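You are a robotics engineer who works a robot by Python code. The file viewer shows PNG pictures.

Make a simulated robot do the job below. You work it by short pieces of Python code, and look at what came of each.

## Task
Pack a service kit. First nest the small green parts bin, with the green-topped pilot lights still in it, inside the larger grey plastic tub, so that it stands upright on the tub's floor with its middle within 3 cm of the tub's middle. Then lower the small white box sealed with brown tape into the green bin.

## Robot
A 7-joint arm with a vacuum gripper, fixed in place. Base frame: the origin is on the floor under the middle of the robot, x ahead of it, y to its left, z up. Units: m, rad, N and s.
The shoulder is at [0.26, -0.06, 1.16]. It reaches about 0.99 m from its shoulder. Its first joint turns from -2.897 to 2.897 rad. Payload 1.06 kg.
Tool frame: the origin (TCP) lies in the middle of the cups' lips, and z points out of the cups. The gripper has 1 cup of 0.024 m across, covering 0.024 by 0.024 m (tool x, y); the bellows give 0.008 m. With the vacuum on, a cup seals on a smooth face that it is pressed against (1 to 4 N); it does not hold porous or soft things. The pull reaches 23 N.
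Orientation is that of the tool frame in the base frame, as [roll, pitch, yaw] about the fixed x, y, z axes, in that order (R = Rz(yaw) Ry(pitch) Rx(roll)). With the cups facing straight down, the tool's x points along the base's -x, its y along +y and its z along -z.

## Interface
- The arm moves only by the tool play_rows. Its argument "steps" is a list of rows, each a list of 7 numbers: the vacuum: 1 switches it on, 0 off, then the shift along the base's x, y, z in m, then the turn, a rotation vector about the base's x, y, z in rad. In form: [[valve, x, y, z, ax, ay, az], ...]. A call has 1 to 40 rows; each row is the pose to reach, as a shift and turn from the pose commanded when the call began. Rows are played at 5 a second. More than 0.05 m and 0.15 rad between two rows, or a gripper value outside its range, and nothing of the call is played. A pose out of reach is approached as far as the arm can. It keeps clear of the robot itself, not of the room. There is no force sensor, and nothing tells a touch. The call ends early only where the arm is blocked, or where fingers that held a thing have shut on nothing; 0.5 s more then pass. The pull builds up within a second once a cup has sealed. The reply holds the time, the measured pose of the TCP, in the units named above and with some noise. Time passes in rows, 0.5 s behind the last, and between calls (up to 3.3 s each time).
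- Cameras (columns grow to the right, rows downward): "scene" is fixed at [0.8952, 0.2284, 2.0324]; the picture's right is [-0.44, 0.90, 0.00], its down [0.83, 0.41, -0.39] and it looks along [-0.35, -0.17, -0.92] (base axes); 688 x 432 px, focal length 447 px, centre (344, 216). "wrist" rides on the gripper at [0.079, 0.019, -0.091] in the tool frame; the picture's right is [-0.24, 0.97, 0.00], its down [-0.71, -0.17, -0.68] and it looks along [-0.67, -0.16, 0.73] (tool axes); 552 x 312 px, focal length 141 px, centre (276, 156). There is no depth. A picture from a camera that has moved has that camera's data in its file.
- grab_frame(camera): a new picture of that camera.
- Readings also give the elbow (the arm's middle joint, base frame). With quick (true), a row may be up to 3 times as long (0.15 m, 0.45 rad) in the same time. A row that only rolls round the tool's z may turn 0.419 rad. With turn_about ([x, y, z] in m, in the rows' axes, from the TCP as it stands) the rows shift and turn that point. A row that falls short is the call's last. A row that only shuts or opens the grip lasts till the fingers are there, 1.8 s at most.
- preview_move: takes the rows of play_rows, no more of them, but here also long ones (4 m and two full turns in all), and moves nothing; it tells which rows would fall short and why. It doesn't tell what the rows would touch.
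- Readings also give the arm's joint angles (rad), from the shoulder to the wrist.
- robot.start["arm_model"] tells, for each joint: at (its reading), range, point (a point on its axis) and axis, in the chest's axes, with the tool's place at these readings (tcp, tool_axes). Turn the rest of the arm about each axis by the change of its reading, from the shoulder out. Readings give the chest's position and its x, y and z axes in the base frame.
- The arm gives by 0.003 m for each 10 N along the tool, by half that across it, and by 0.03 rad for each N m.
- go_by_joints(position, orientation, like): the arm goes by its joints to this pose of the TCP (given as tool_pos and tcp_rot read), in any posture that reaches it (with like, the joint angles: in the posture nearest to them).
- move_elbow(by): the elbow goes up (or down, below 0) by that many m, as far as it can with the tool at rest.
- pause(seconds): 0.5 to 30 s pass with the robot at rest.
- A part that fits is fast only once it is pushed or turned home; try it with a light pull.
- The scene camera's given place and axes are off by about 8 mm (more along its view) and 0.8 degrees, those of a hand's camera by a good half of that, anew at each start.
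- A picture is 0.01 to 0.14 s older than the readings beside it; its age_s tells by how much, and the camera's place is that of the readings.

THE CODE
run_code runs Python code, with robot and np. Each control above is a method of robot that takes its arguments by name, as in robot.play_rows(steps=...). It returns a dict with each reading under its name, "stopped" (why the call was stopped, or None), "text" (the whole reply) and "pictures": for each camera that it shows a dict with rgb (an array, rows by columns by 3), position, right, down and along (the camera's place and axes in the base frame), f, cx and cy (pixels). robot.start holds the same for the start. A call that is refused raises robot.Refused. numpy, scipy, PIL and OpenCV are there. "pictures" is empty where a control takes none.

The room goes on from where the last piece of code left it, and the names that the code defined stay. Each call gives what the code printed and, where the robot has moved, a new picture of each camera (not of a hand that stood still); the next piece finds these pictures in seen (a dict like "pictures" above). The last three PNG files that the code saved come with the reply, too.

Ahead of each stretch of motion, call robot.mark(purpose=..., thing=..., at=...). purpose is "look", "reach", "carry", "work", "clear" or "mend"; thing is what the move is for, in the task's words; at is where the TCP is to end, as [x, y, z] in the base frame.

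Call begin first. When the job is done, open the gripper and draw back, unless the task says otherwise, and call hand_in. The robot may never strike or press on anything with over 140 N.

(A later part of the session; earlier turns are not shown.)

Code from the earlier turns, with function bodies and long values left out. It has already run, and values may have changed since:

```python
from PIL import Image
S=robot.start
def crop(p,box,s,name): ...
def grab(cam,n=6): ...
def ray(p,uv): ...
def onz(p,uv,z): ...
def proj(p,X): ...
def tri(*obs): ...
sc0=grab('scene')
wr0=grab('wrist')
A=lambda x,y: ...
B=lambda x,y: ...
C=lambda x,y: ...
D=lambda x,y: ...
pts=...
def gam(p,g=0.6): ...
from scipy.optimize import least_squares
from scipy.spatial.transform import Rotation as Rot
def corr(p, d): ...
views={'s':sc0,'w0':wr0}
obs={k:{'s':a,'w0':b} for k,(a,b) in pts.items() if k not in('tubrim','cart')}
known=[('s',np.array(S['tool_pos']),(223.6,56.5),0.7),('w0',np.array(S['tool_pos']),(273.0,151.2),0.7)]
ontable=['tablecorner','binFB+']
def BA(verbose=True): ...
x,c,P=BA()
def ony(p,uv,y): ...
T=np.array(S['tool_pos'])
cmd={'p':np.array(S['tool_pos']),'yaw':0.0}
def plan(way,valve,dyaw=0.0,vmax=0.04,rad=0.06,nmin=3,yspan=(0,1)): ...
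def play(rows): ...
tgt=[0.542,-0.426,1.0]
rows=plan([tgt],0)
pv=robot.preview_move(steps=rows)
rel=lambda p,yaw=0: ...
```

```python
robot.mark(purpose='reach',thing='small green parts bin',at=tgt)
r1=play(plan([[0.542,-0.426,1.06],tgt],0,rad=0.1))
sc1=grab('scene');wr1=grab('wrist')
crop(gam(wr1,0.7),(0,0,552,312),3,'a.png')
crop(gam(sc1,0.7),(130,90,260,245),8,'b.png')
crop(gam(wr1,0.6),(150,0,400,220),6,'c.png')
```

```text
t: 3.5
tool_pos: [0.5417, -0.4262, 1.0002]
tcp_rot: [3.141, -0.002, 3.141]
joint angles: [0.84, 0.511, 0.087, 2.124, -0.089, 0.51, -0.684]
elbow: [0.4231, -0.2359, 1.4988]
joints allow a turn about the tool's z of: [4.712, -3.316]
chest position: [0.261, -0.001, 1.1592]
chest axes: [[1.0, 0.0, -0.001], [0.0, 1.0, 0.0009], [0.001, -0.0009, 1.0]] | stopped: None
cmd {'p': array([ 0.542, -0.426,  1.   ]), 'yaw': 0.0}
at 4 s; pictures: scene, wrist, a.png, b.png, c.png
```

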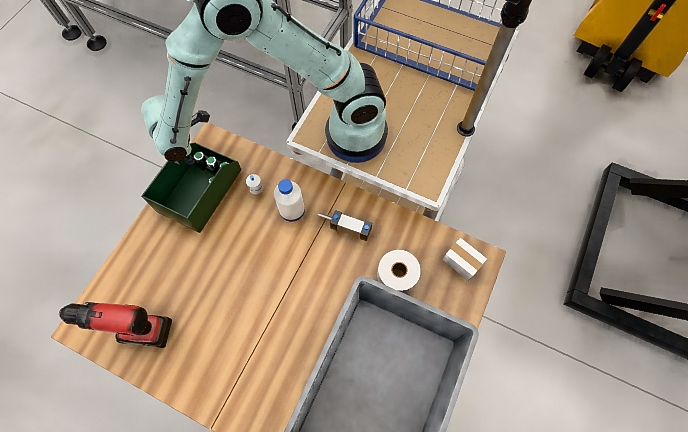

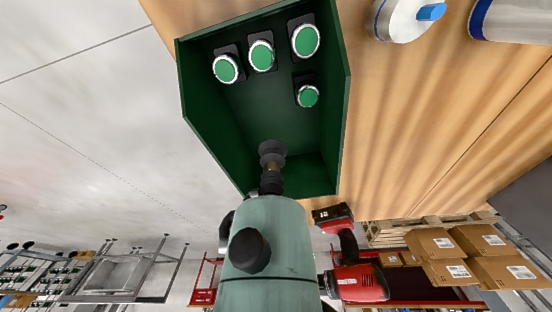

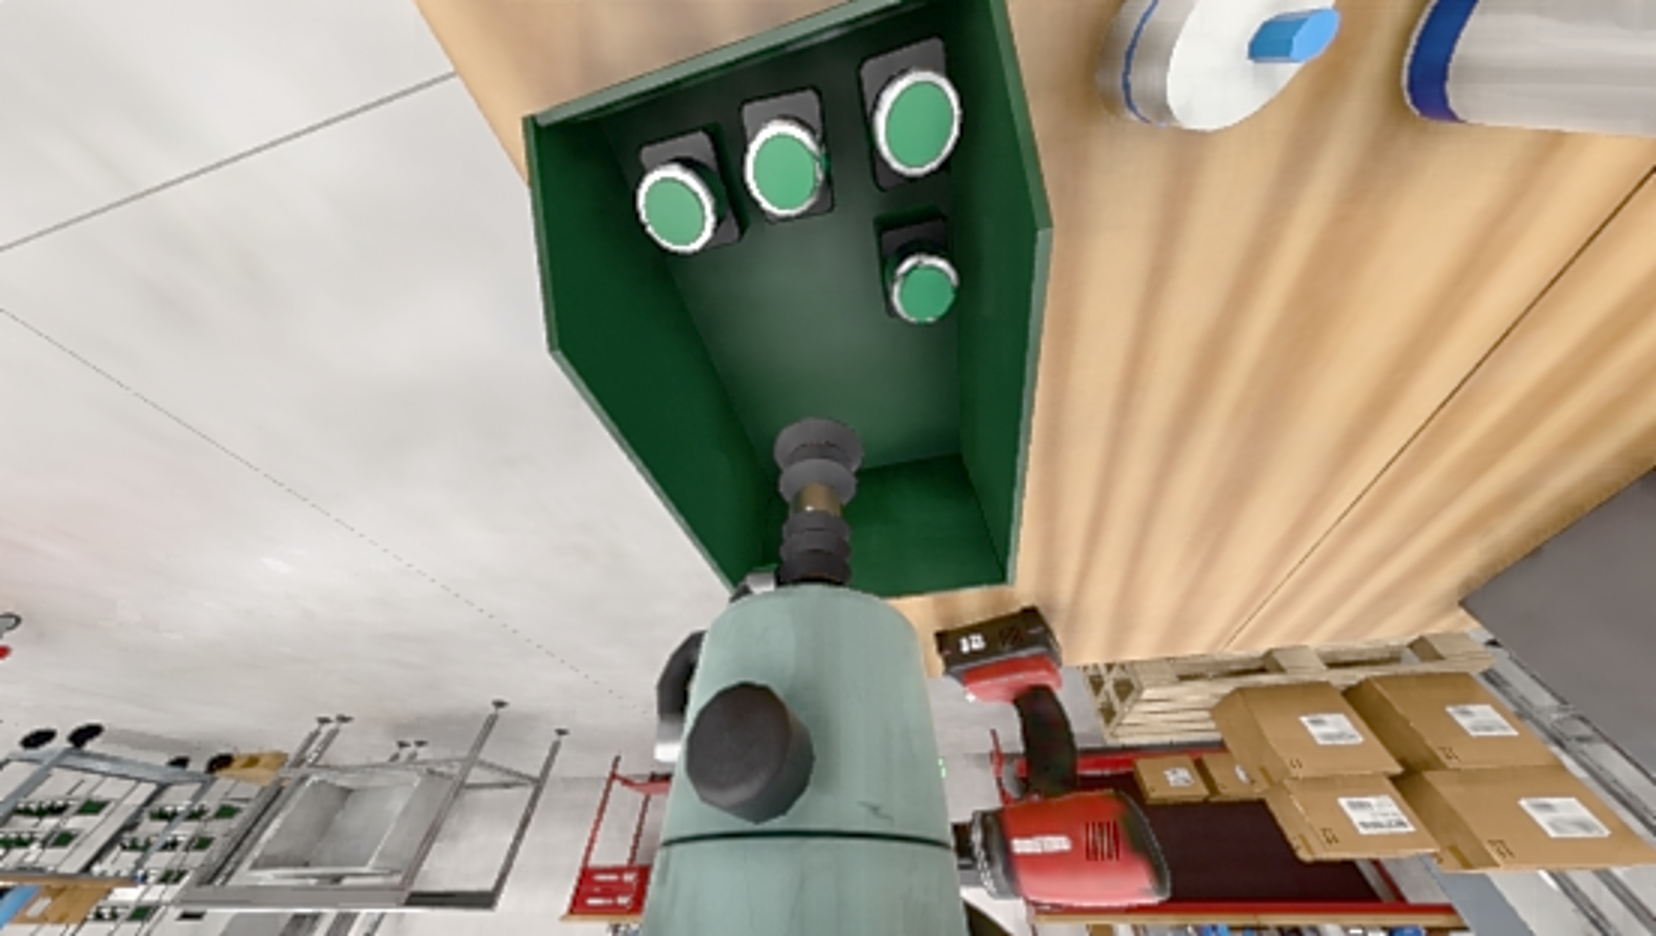

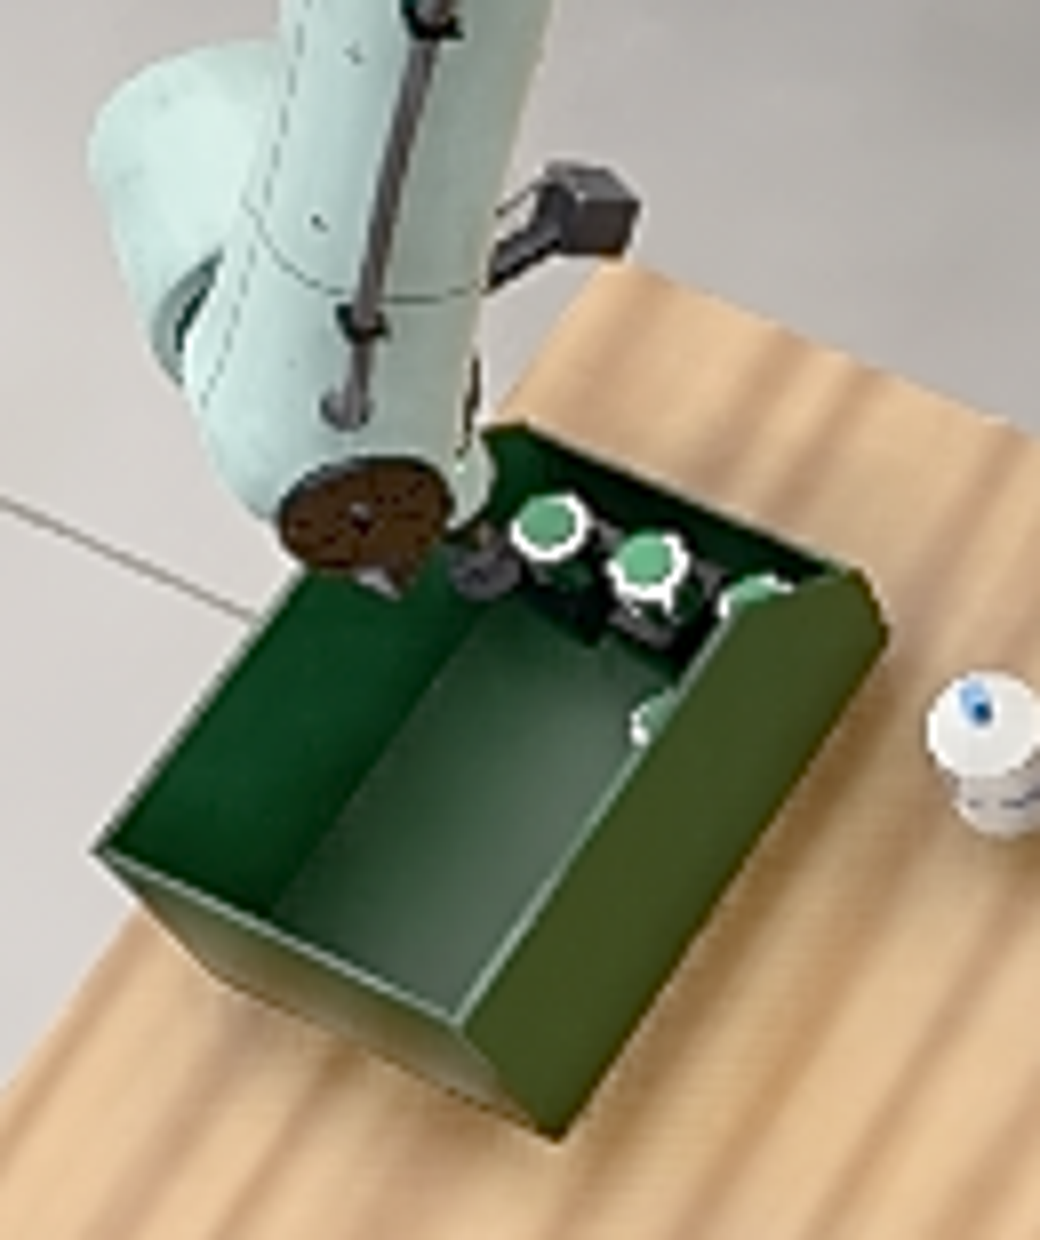

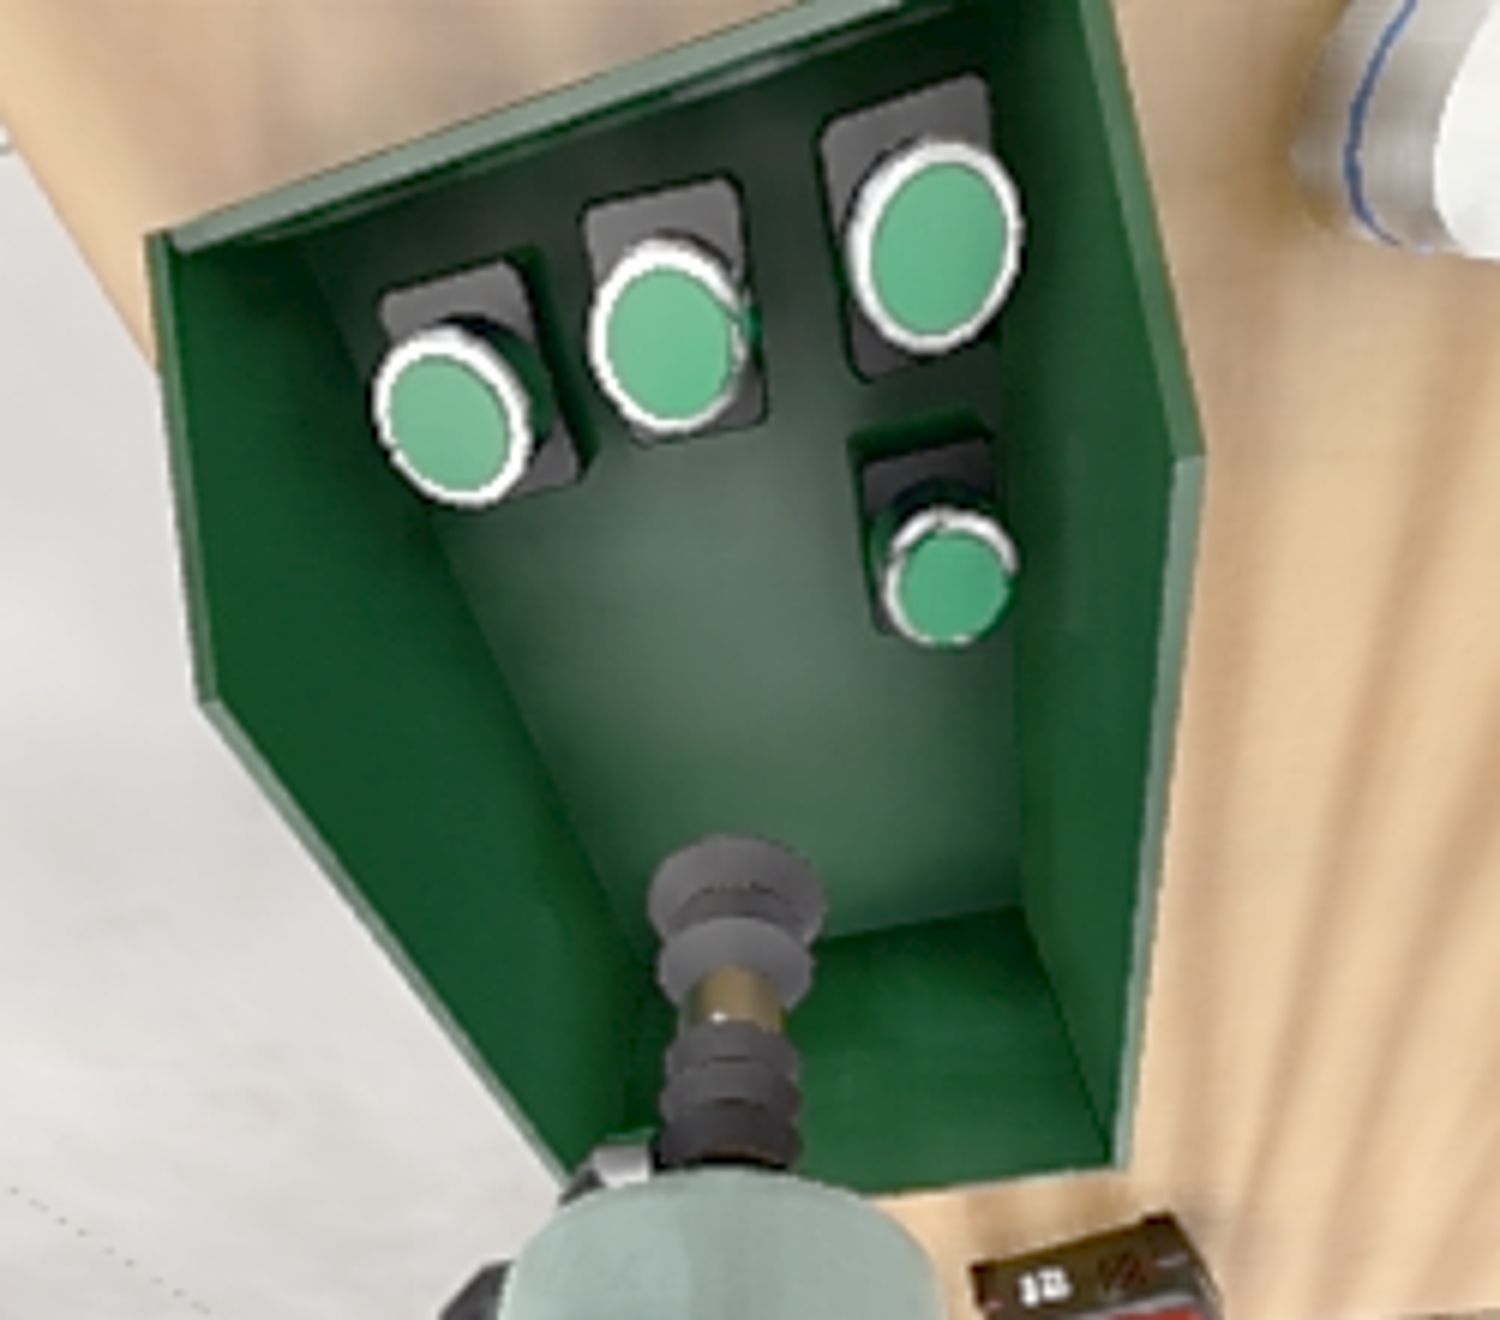

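```python
E=lambda x,y:(150+x/6,y/6)
views['w1']=wr1
obs['l1']['w1']=E(449,422);obs['l2']['w1']=E(671,342)
obs['l3']={'w0':B(579,375),'w1':E(938,249)}
obs['l4']={'w0':B(595,487),'w1':E(954,585)}
obs['lip-']['w1']=E(146,236)
obs['binBT+']['w1']=E(1129,1168)
obs['sh-']={'s':A(385,170),'w1':E(197,703)}
obs['sh+']={'s':A(738,340),'w1':E(1204,456)}
obs['floorB+']={'w0':B(667,629),'w1':E(1022,904)}
obs['seamfar']={'s':(211.3,429.3),'w0':D(439,995),'w1':(1226/3,648/3)}
obs['tubFB-']={'w0':D(658,938),'w1':(1459/3,602/3)}
ontable+=['seamfar']
known+=[('s',np.array([0.5418,-0.4261,1.0001]),(130+486/8,90+573/8),0.7)]
x,c,P=BA()
for n,uv in [('BT-',A(90,571))]: print(n,onz(c['s'],uv,P['binBT+'][2]))
for n,uv in [('BB+',A(558,864)),('BB-',A(222,705))]: print(n,onz(c['s'],uv,x[12]))
```

```text
cost 8.12245221541803 
scene [-0.0018 -0.0019 -0.0078  0.0022 -0.0136  0.0045] 
wrist [ 0.0019  0.0011  0.0003 -0.0016 -0.0032 -0.0008] table 0.8624 0.0026
tablecorner [ 0.3507 -0.5462  0.8623] [0.0017 0.0022 0.0027] {'s': [0.5, -0.0], 'w0': [-0.3, 0.4]}
l1 [ 0.4866 -0.4658  0.9209] [0.0011 0.0013 0.0029] {'s': [0.1, 0.2], 'w0': [-0.1, 0.3], 'w1': [-0.0, -0.1]}
l2 [ 0.4846 -0.4242  0.9219] [0.0011 0.0009 0.0027] {'s': [0.1, 0.1], 'w0': [0.1, 0.2], 'w1': [-0.1, -0.0]}
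glue [ 0.5011 -0.1512  1.0196] [0.0018 0.0015 0.0021] {'s': [0.3, -0.1], 'w0': [-0.1, 0.2]}
roll [0.5473 0.1966 0.9239] [0.0027 0.0029 0.003 ] {'s': [0.0, -0.0], 'w0': [-0.0, 0.0]}
f1 [ 0.4821 -0.0202  0.9142] [0.0021 0.0021 0.0027] {'s': [-0.0, 0.0], 'w0': [0.0, -0.0]}
f2 [0.4743 0.0681 0.9133] [0.0023 0.0024 0.0028] {'s': [-0.2, 0.1], 'w0': [0.1, -0.1]}
binBT+ [ 0.6768 -0.3559  0.9715] [0.0018 0.0011 0.0017] {'s': [-0.3, -0.1], 'w0': [0.1, 0.1], 'w1': [0.1, -0.1]}
lip- [ 0.452  -0.5033  0.9139] [0.0012 0.0017 0.0028] {'s': [-0.3, 0.1], 'w0': [-0.2, 0.3], 'w1': [0.1, -0.2]}
lip+ [ 0.4523 -0.3559  0.916 ] [0.0016 0.0015 0.0027] {'s': [-0.2, -0.0], 'w0': [0.2, -0.2]}
binFB+ [ 0.4521 -0.3567  0.8625] [0.0017 0.0016 0.0026] {'s': [-0.0, 0.1], 'w0': [-0.0, -0.1]}
nozzle [ 0.4855 -0.2821  0.9413] [0.0016 0.0014 0.0025] {'s': [-0.1, 0.0], 'w0': [0.1, -0.1]}
l3 [ 0.4833 -0.3797  0.919 ] [0.0012 0.001  0.0037] {'w0': [-0.1, -0.0], 'w1': [0.0, 0.0]}
l4 [ 0.5368 -0.3814  0.9194] [0.0028 0.0011 0.0059] {'w0': [-0.1, -0.0], 'w1': [0.0, 0.0]}
sh- [ 0.5054 -0.5031  0.9719] [0.0012 0.002  0.0026] {'s': [-0.1, -0.1], 'w1': [0.1, -0.0]}
sh+ [ 0.5072 -0.3551  0.9682] [0.0012 0.001  0.002 ] {'s': [0.3, -0.1], 'w1': [-0.0, 0.1]}
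floorB+ [ 0.6755 -0.3601  0.8679] [0.013  0.0027 0.0137] {'w0': [-0.1, -0.3], 'w1': [0.1, 0.1]}
seamfar [ 1.0875 -0.0509  0.8624] [0.0037 0.0024 0.0026] {'s': [0.1, -0.0], 'w0': [0.7, -0.6], 'w1': [-0.5, 0.5]}
tubFB- [1.0236 0.1507 0.8599] [0.007  0.0066 0.004 ] {'w0': [0.1, -0.4], 'w1': [-0.0, 0.2]}
s [ 0.2 -0.1]
w0 [ 0.1 -0. ]
s [-0.5 -0. ]
BT- [ 0.67872389 -0.5020695   0.97151536]
BB+ [ 0.6776143  -0.35641377  0.8624039 ]
BB- [ 0.67938107 -0.50068448  0.8624039 ]
at 4 s; pictures: none, as the robot has not moved
```

```python
g=[0.542,-0.426,0.862]
robot.mark(purpose='reach',thing='small green parts bin',at=g)
rows=plan([g],0,vmax=0.027)
for r_ in rows[-2:]: r_[0]=1
print(np.round(rows,4)[:,3])
r2=play(rows)
sc2=grab('scene');wr2=grab('wrist')
crop(gam(wr2,0.6),(0,0,552,312),3,'a.png')
def side(ps,box,s,name,g=0.6):
    ims=[np.array(Image.fromarray(gam(p,g)['rgb']).crop(box).resize(((box[2]-box[0])*s,(box[3]-box[1])*s),Image.BICUBIC)) for p in ps]
    Image.fromarray(np.hstack(ims)).save(name)
side([wr1,wr2],(245,130,305,200),12,'b.png')
crop(gam(sc2,0.7),(130,90,260,245),6,'c.png')
```

```text
[-0.0027 -0.0133 -0.0318 -0.0559 -0.0821 -0.1062 -0.1247 -0.1353 -0.138 ]
t: 5.6
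tool_pos: [0.5415, -0.4245, 0.8655]
tcp_rot: [-3.139, 0.001, 3.142]
joint angles: [0.792, 0.82, 0.03, 2.105, -0.115, 0.215, -0.658]
elbow: [0.4908, -0.2963, 1.4128]
joints allow a turn about the tool's z of: [4.887, -3.316]
chest position: [0.2607, -0.0005, 1.1593]
chest axes: [[1.0, 0.0, -0.0008], [0.0, 1.0, 0.0005], [0.0008, -0.0005, 1.0]] | stopped: None
cmd {'p': array([ 0.542, -0.426,  0.862]), 'yaw': 0.0}
at 6 s; pictures: scene, wrist, a.png, b.png, c.png
```

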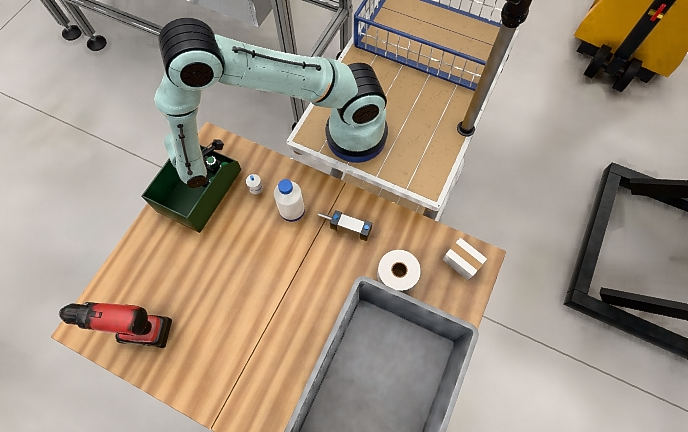

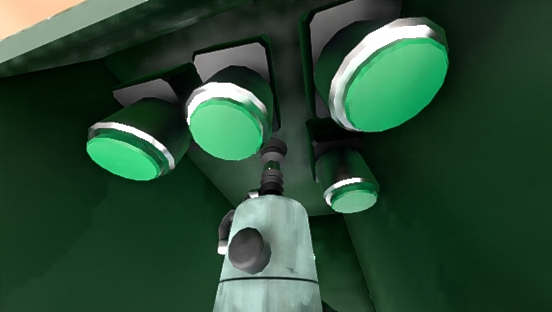

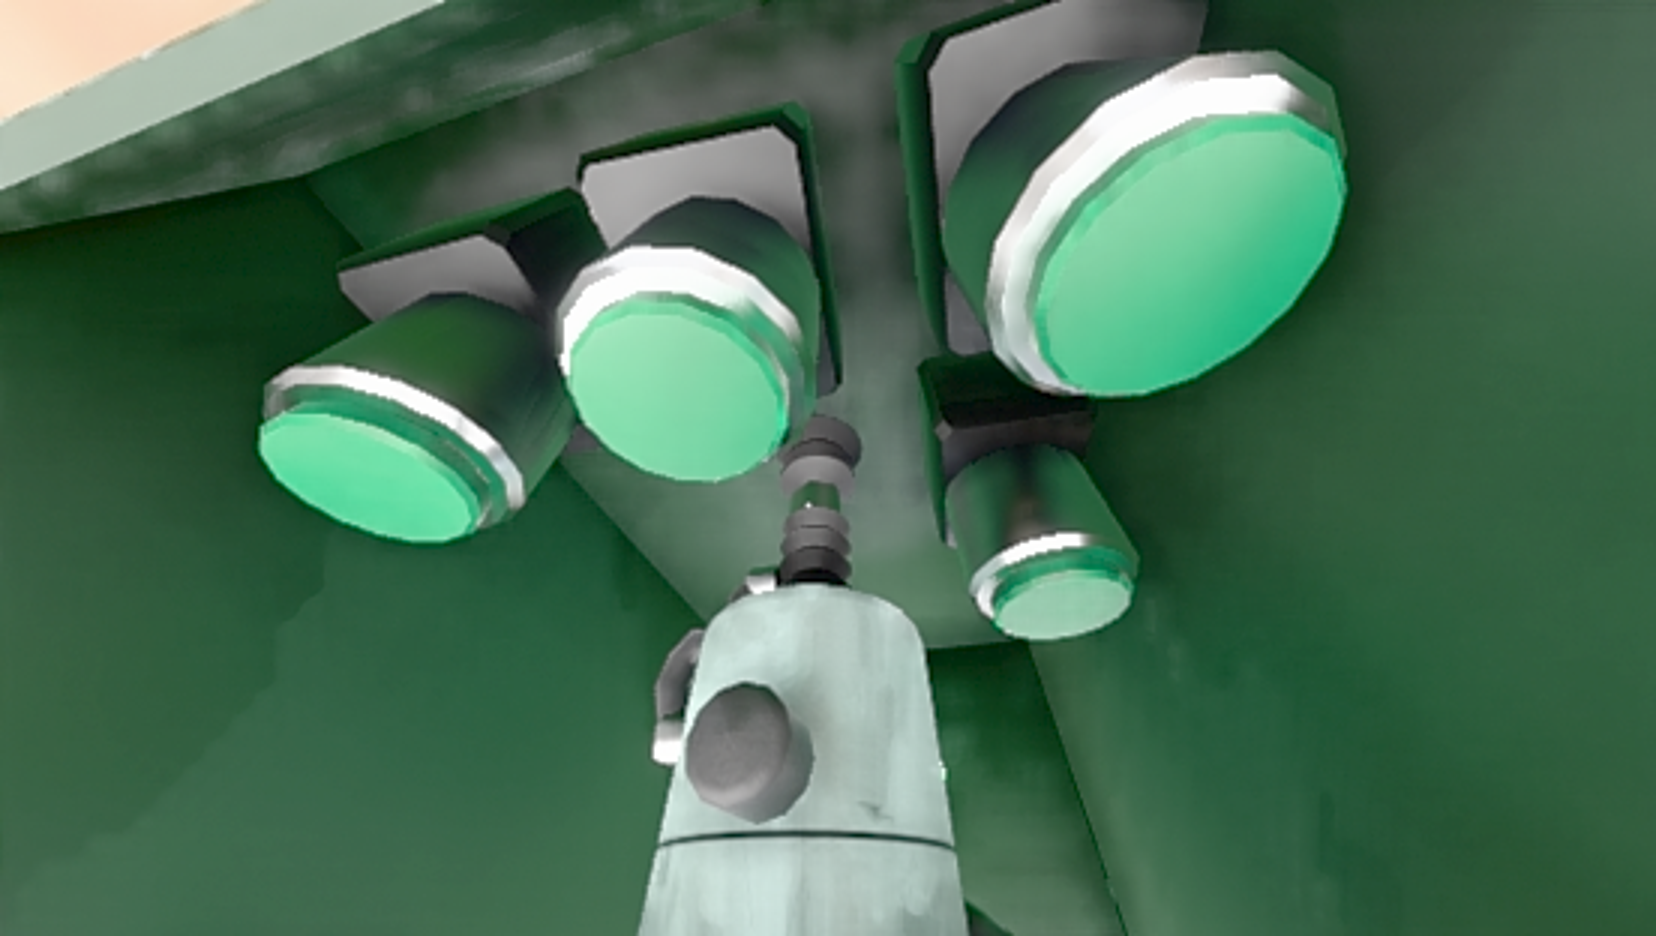

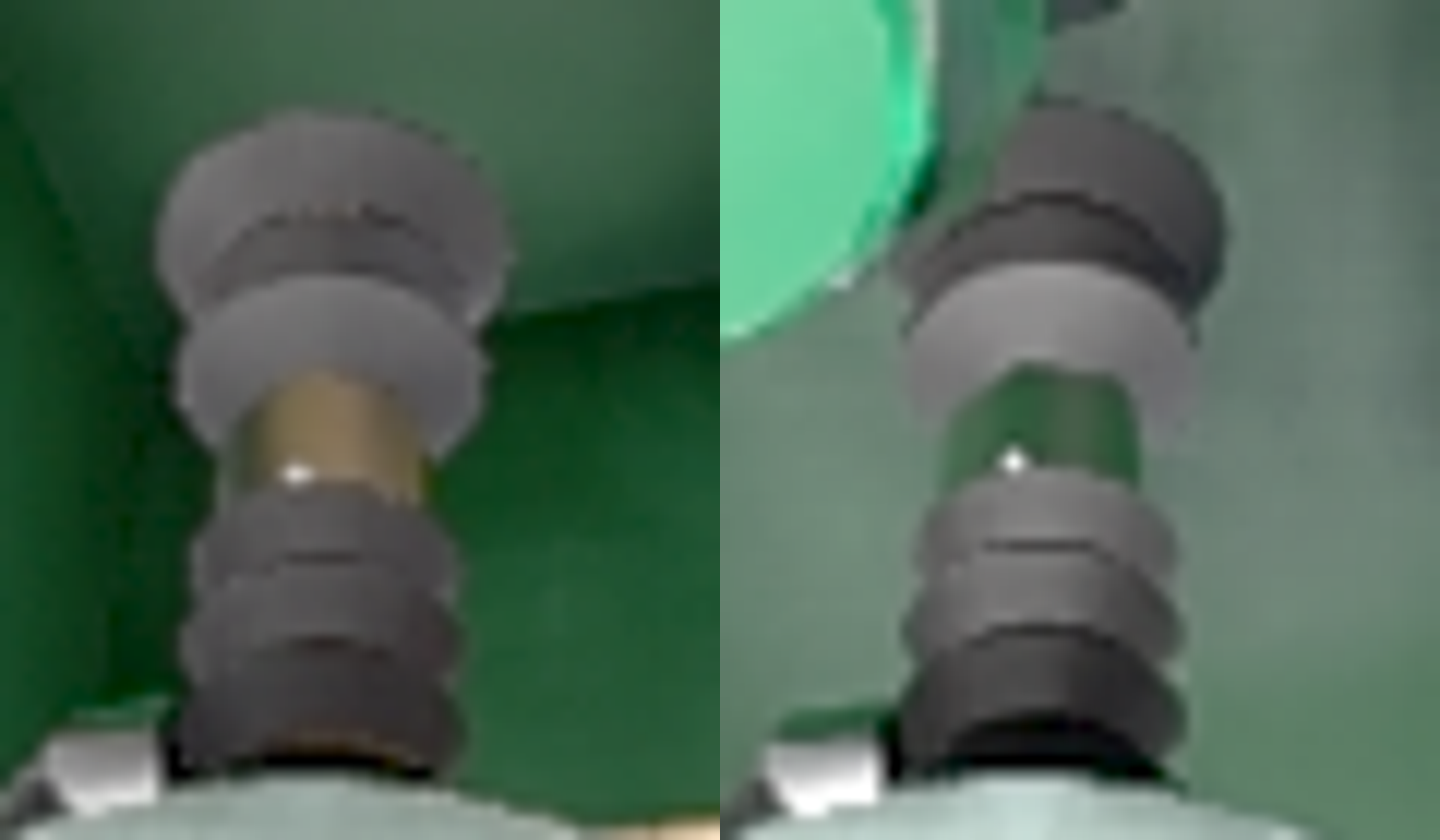

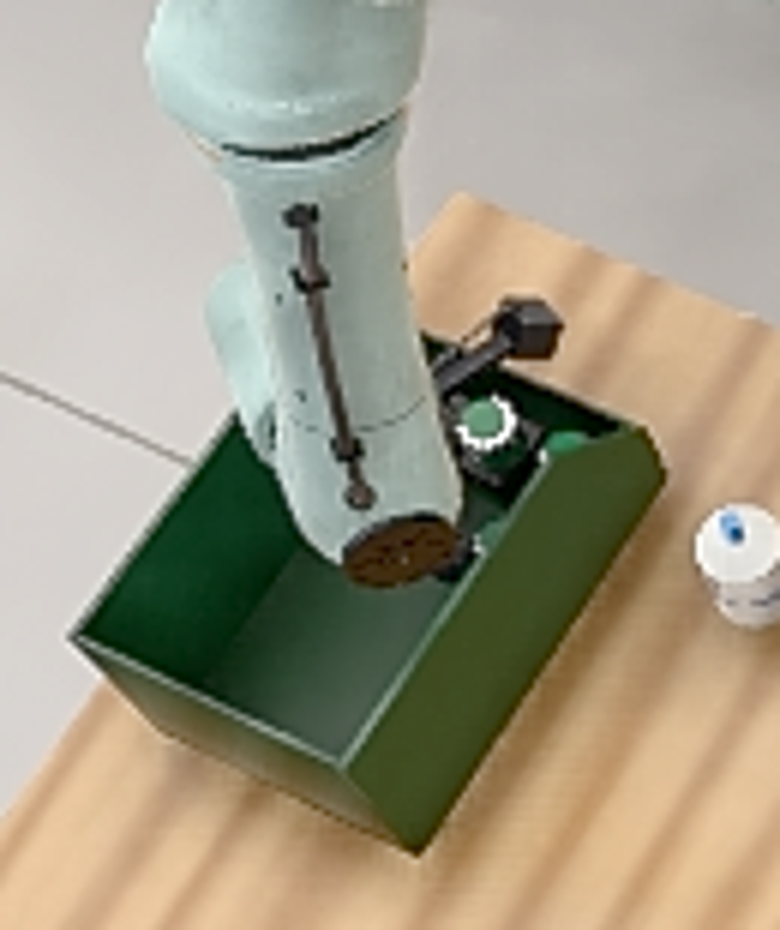

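```python
views['w2']=wr2
F=lambda x,y:(x/3,y/3)
obs['l4']['w2']=F(1062,605);obs['l2']['w2']=F(678,399);obs['l1']['w2']=F(376,482)
obs['floorB+']['w2']=F(1029,641)
obs['floorF-']={'w1':E(292,232),'w2':F(304,175)}
x,c,P=BA()
print(wr2['position'])
crop(gam(sc0,0.8),(275,265,490,432),7,'a.png')
crop(gam(wr0,0.8),(395,100,552,235),9,'b.png')
```

```text
cost 13.99403716862519 
scene [-0.0003 -0.0025 -0.0054  0.0026 -0.015   0.0027] 
wrist [ 0.0022  0.0016  0.0004  0.0031 -0.0061 -0.0052] table 0.8587 0.0022
tablecorner [ 0.3496 -0.5491  0.8586] [0.0016 0.0019 0.0023] {'s': [0.4, 0.1], 'w0': [-0.3, 0.3]}
l1 [ 0.4859 -0.4667  0.9203] [0.0011 0.001  0.0013] {'s': [0.1, 0.0], 'w0': [-0.0, 0.5], 'w1': [-0.4, -0.5], 'w2': [0.1, 0.1]}
l2 [ 0.484  -0.4256  0.9192] [0.0011 0.0008 0.0015] {'s': [0.0, 0.3], 'w0': [0.0, 0.1], 'w1': [-0.8, -0.4], 'w2': [0.2, 0.1]}
glue [ 0.4996 -0.152   1.0179] [0.0017 0.0014 0.002 ] {'s': [0.4, -0.1], 'w0': [-0.2, 0.2]}
roll [0.5449 0.1956 0.9203] [0.0025 0.0026 0.0027] {'s': [-0.0, 0.0], 'w0': [0.0, -0.0]}
f1 [ 0.4801 -0.0213  0.9119] [0.002  0.0018 0.0025] {'s': [0.0, -0.0], 'w0': [-0.0, 0.0]}
f2 [0.4721 0.067  0.9107] [0.0021 0.0021 0.0026] {'s': [-0.1, 0.1], 'w0': [0.0, -0.1]}
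binBT+ [ 0.6759 -0.3561  0.9706] [0.0018 0.0011 0.0016] {'s': [-0.2, -0.1], 'w0': [0.3, 0.4], 'w1': [0.0, -0.3]}
lip- [ 0.4514 -0.505   0.9122] [0.0012 0.0016 0.0027] {'s': [-0.4, 0.0], 'w0': [-0.3, 0.3], 'w1': [0.2, -0.2]}
lip+ [ 0.4513 -0.357   0.9142] [0.0015 0.0014 0.0026] {'s': [-0.2, -0.0], 'w0': [0.1, -0.1]}
binFB+ [ 0.4509 -0.3583  0.859 ] [0.0016 0.0015 0.0023] {'s': [0.1, 0.3], 'w0': [-0.2, -0.2]}
nozzle [ 0.4843 -0.283   0.9395] [0.0016 0.0013 0.0023] {'s': [-0.0, 0.0], 'w0': [0.0, -0.0]}
l3 [ 0.483  -0.3798  0.9164] [0.0012 0.001  0.0036] {'w0': [0.2, 0.0], 'w1': [-0.1, -0.0]}
l4 [ 0.5359 -0.3819  0.9198] [0.0013 0.0007 0.0014] {'w0': [0.1, 0.5], 'w1': [-0.0, -0.1], 'w2': [-0.0, -0.0]}
sh- [ 0.5054 -0.5032  0.9723] [0.0013 0.0021 0.0026] {'s': [-0.2, -0.3], 'w1': [0.1, -0.1]}
sh+ [ 0.5069 -0.3553  0.9682] [0.0011 0.001  0.002 ] {'s': [0.3, -0.1], 'w1': [-0.0, 0.1]}
floorB+ [ 0.6748 -0.36    0.866 ] [0.0026 0.0011 0.0019] {'w0': [0.2, -0.1], 'w1': [0.2, -0.1], 'w2': [-0.2, 0.1]}
seamfar [ 1.0862 -0.0511  0.8584] [0.0034 0.0023 0.0022] {'s': [0.1, -0.1], 'w0': [0.8, -0.2], 'w1': [-0.5, 0.7]}
tubFB- [1.0194 0.1483 0.8557] [0.0067 0.0065 0.0037] {'w0': [0.0, -0.2], 'w1': [-0.0, 0.1]}
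floorF- [ 0.4539 -0.5026  0.8631] [0.0011 0.0015 0.0017] {'w1': [-0.1, -0.5], 'w2': [0.0, 0.2]}
s [ 0.2 -0.1]
w0 [ 0.1 -0. ]
s [-0.6 -0. ]
[ 0.4615 -0.4059  0.9554]
at 6 s; pictures: a.png, b.png
```

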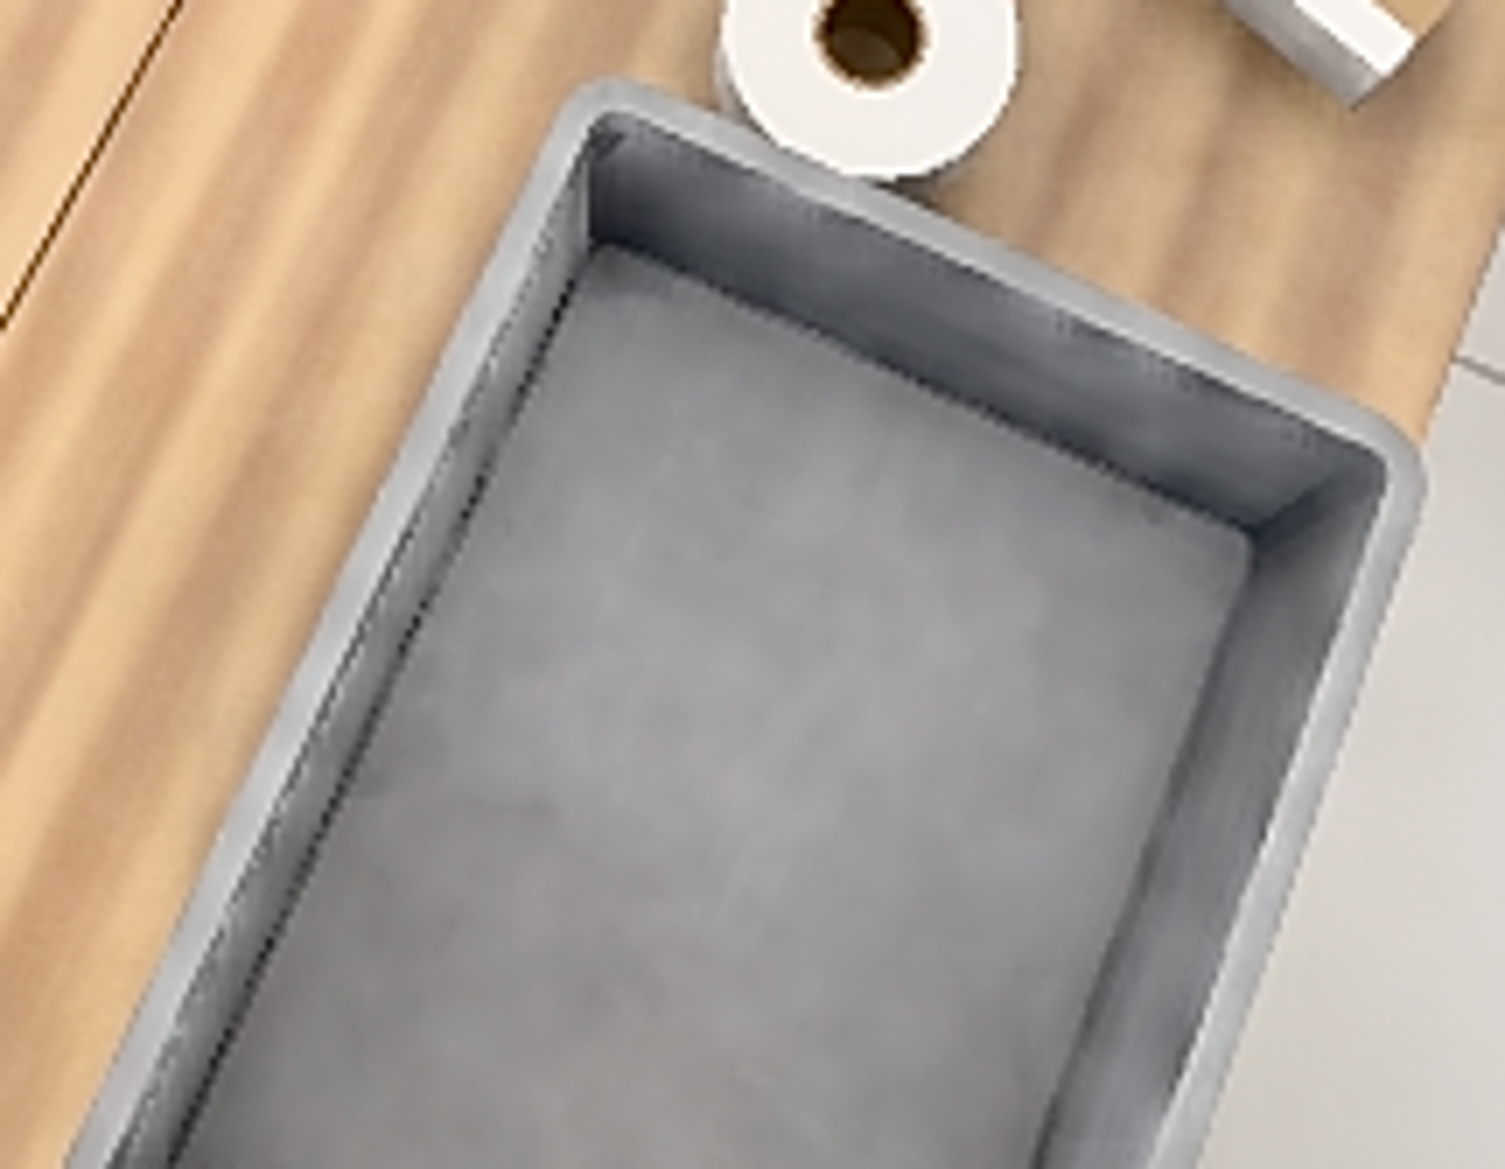

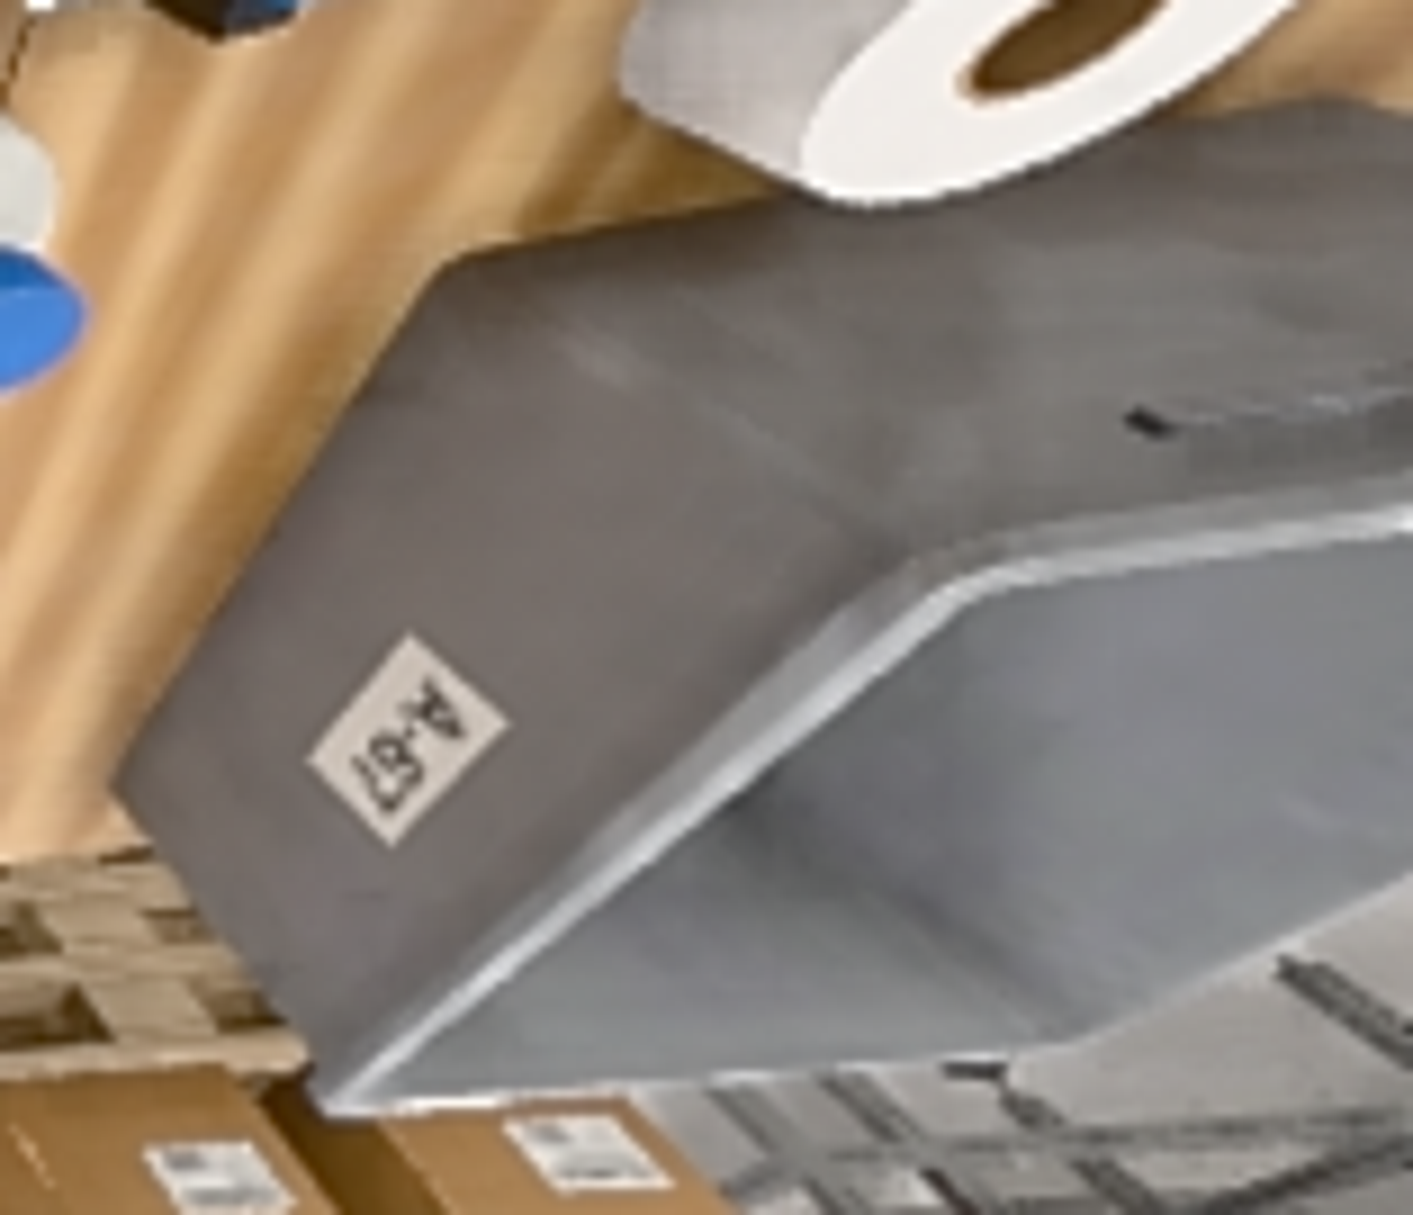

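```python
G=lambda x,y:(275+x/7,265+y/7)
H=lambda x,y:(395+x/9,100+y/9)
ZT=0.860
# edges: (view, uv, level, side)  side: 0 near(-x),1 far(+x),2 -y,3 +y
ed=[('s',G(660,93),'ro',0),('s',G(1000,240),'ro',0),('s',G(1360,402),'ro',0),('s',G(545,130),'ro',2),('s',G(68,1155),'ro',2),('s',G(1420,515),'ro',3),('s',G(1201,1160),'ro',3),
('s',G(650,122),'ri',0),('s',G(1350,435),'ri',0),('s',G(580,150),'ri',2),('s',G(108,1160),'ri',2),('s',G(1381,500),'ri',3),('s',G(1157,1160),'ri',3),
('w0',H(1050,587),'ri',0),('w0',H(1400,535),'ri',0),('w0',H(900,662),'ri',2),('w0',H(450,1026),'ri',2),
('w0',H(450,1113),'ro',1),('w0',H(950,1062),'ro',1),('w0',H(450,1099),'ri',1),('w0',H(950,1051),'ri',1),('w0',H(1150,1005),'ri',3),('w0',H(1400,880),'ri',3),
('s',G(650,253),'f',0),('s',G(1220,517),'f',0),('s',G(570,300),'f',2),('s',G(182,1160),'f',2),('s',G(1245,575),'f',3),('s',G(1036,1160),'f',3),
('w0',H(500,250),'b',0),('w0',H(750,202),'b',0),('w0',H(1250,108),'b',0),('w0',H(400,325),'b',2),('w0',H(135,745),'b',2),('w0',H(112,790),'b',1),('w1',(1459/3,602/3),'b',1)]
def tubres(t):
    cx_,cy_,a,zr,L,W,w,Lf,Wf=t;r=[]
    for v,uv,lv,sd in ed:
        z={'ro':zr,'ri':zr,'f':ZT+.004,'b':ZT}[lv]
        l,ww={'ro':(L,W),'ri':(L-w,W-w),'f':(Lf,Wf),'b':(Lf+.003,Wf+.003)}[lv]
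        p=onz(c[v],uv,z)[:2]-[cx_,cy_];q=[p[0]*np.cos(a)+p[1]*np.sin(a),-p[0]*np.sin(a)+p[1]*np.cos(a)]
        r.append([q[0]+l,q[0]-l,q[1]+ww,q[1]-ww][sd]/(0.002 if v=='s' else 0.006))
    return r
o=least_squares(tubres,[.85,.27,0,1.04,.2,.15,.01,.18,.13]);tub=o.x;print(tub.round(4),o.fun.round(1))
J=lambda x,y:(435+x/16,228+y/16)
top=[J(405,150),J(838,487),J(605,768),J(170,418)];bot=[J(533,845),J(122,505)]
print([onz(c['s'],u,ZT).round(4) for u in bot])
for z in [.9,.91,.92]: print(z,[onz(c['s'],u,z).round(4) for u in top])
```

```text
[0.824  0.2695 0.0255 1.0378 0.1973 0.1483 0.0121 0.1825 0.1311] [ 0.5 -0.1  0.2 -0.2  0.   0.   0.  -0.4 -0.4  0.3 -0.5 -0.1  0.4  0.8
  0.4  0.6  0.1  1.5 -0.7  0.4 -0.9 -0.9 -0.8 -0.9 -0.1 -0.2  0.2  0.
  0.1  1.   0.8  0.7  0.2  0.   0.4 -0.8]
[array([0.4726, 0.3721, 0.86  ]), array([0.4472, 0.2884, 0.86  ])]
0.9 [array([0.3828, 0.3061, 0.9   ]), array([0.4073, 0.3913, 0.9   ]), array([0.4696, 0.3733, 0.9   ]), array([0.4447, 0.2879, 0.9   ])]
0.91 [array([0.3873, 0.3054, 0.91  ]), array([0.4116, 0.3899, 0.91  ]), array([0.4733, 0.372 , 0.91  ]), array([0.4487, 0.2874, 0.91  ])]
0.92 [array([0.3918, 0.3048, 0.92  ]), array([0.4159, 0.3885, 0.92  ]), array([0.4771, 0.3707, 0.92  ]), array([0.4526, 0.2869, 0.92  ])]
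at 6 s; pictures: none, as the robot has not moved
```

```python
robot.mark(purpose='carry',thing='small green parts bin',at=[0.802,0.275,0.869])
r3=play(plan([[0.542,-0.426,0.91]],1,vmax=0.016))
sc3=grab('scene');wr3=grab('wrist')
crop(gam(wr3,0.6),(0,0,552,312),3,'a.png')
side([sc2,sc3],(120,110,260,245),5,'b.png')
```

```text
t: 7.3
tool_pos: [0.5401, -0.4249, 0.9123]
tcp_rot: [-3.139, 0.001, 3.142]
joint angles: [0.805, 0.707, 0.047, 2.129, -0.11, 0.304, -0.663]
elbow: [0.4682, -0.273, 1.4482]
joints allow a turn about the tool's z of: [4.712, -3.316]
chest position: [0.2608, -0.0007, 1.1593]
chest axes: [[1.0, 0.0, -0.0008], [0.0, 1.0, 0.0006], [0.0008, -0.0006, 1.0]] | stopped: None
cmd {'p': array([ 0.542, -0.426,  0.91 ]), 'yaw': 0.0}
at 7 s; pictures: scene, wrist, a.png, b.png
```

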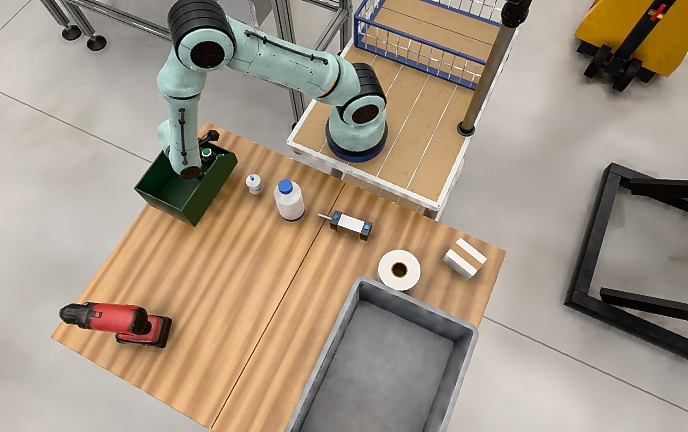

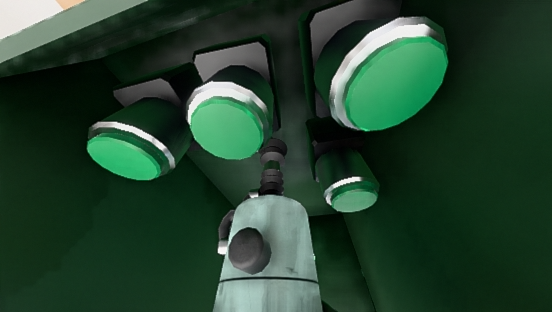

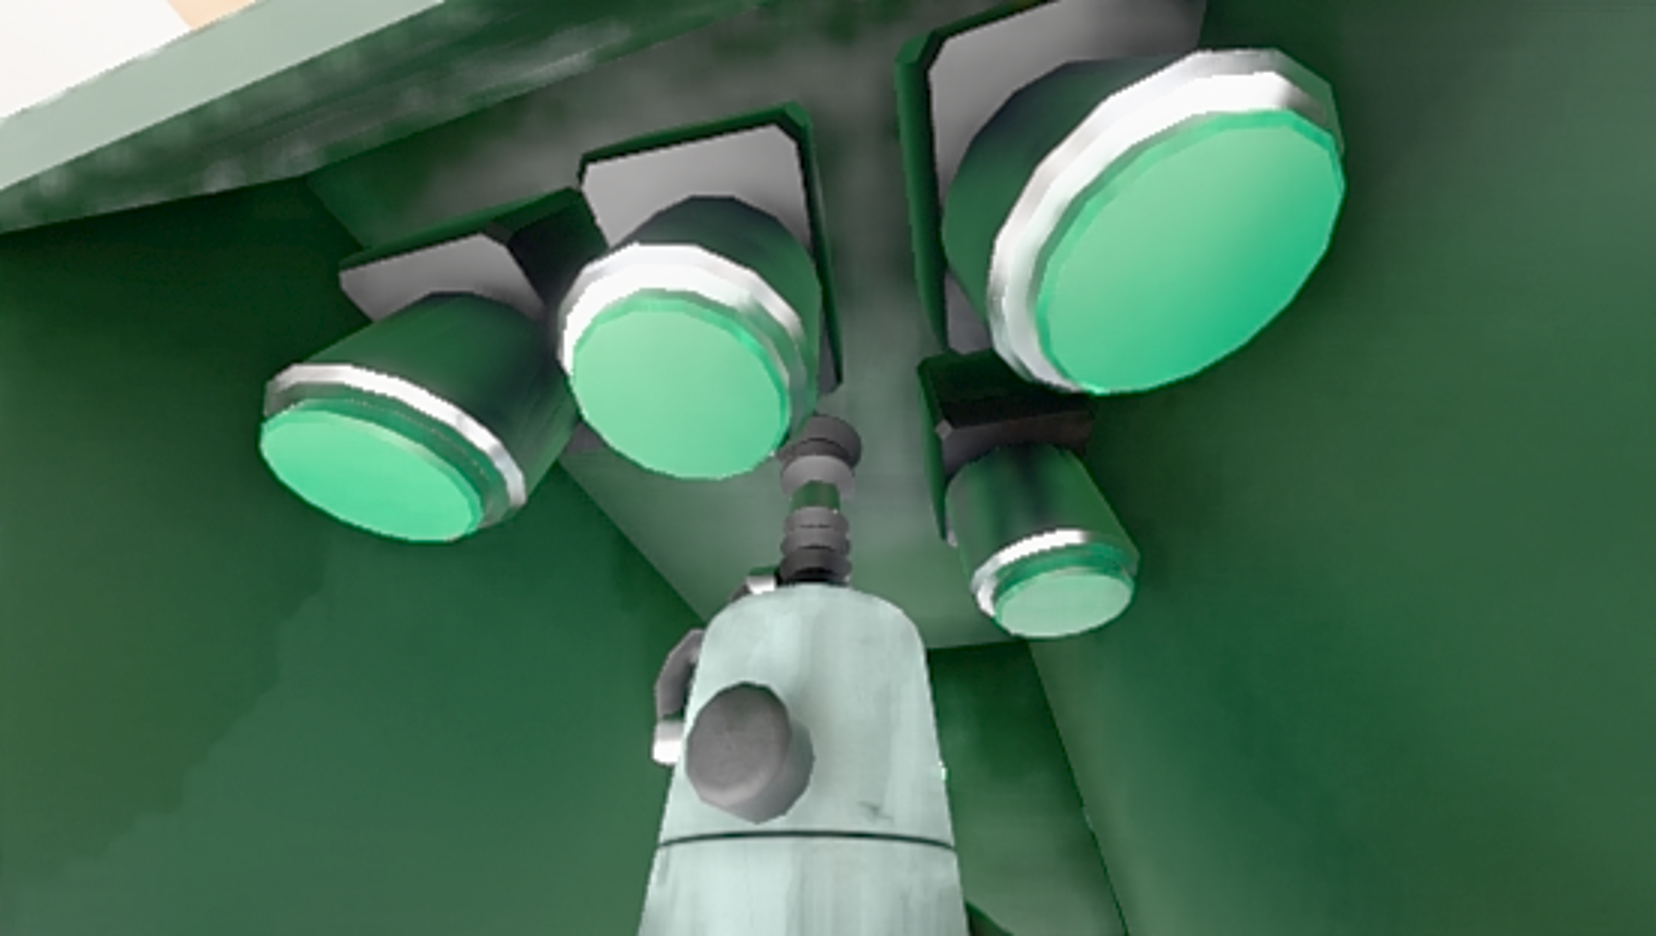

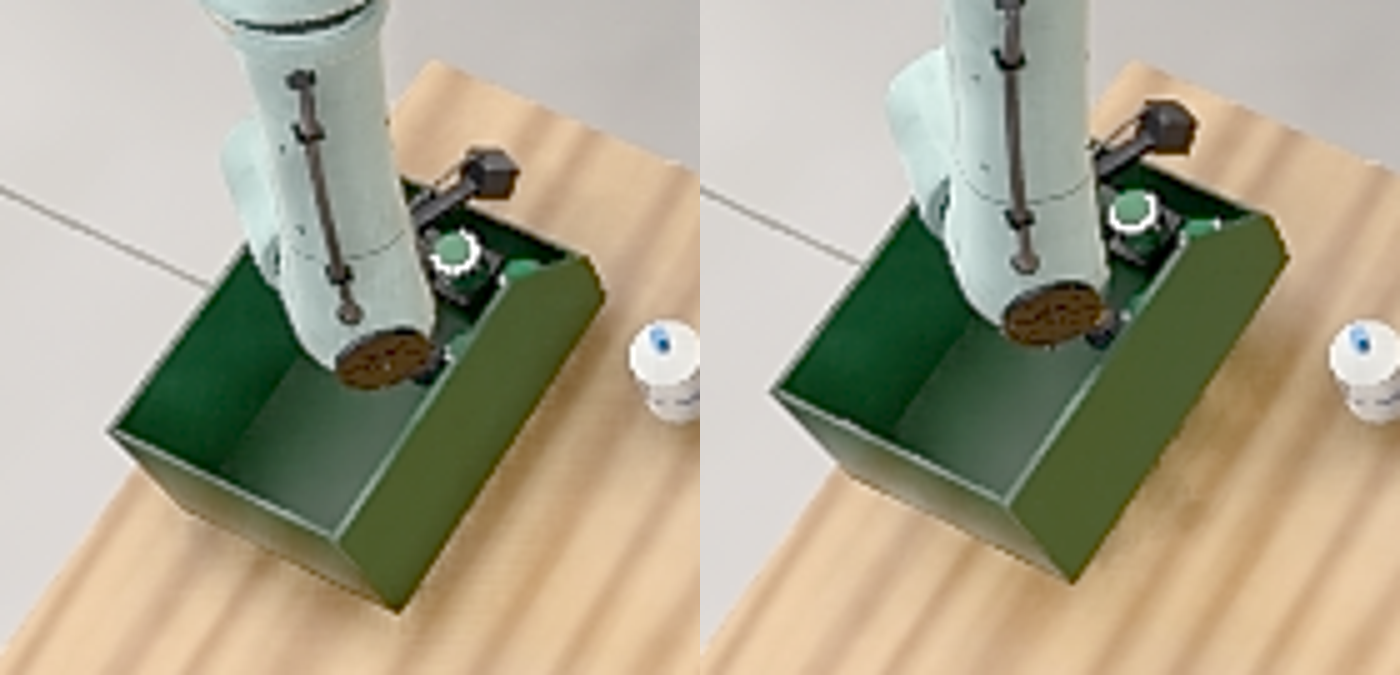

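```python
rows=plan([[0.542,-0.426,1.11],[0.802,0.275,1.11],[0.802,0.275,0.90]],1,dyaw=0.02,vmax=0.035,rad=0.09)
print(len(rows),robot.preview_move(steps=rows)['text'])
r4=play(rows)
sc4=grab('scene');wr4=grab('wrist')
crop(gam(sc4,0.8),(275,265,490,432),7,'a.png')
```

```text
36 every row is in reach
t: 15.2
tool_pos: [0.8025, 0.2763, 0.901]
tcp_rot: [-3.141, 0.001, -3.119]
joint angles: [-0.417, 0.983, 0.367, 1.552, -0.482, 0.696, 0.986]
elbow: [0.5873, 0.0992, 1.36]
joints allow a turn about the tool's z of: [2.967, -4.363]
chest position: [0.2605, 0.0007, 1.159]
chest axes: [[1.0, 0.0, -0.0009], [0.0, 1.0, -0.0002], [0.0009, 0.0002, 1.0]] | stopped: None
cmd {'p': array([0.802, 0.275, 0.9  ]), 'yaw': 0.02}
at 15 s; pictures: scene, wrist, a.png
```

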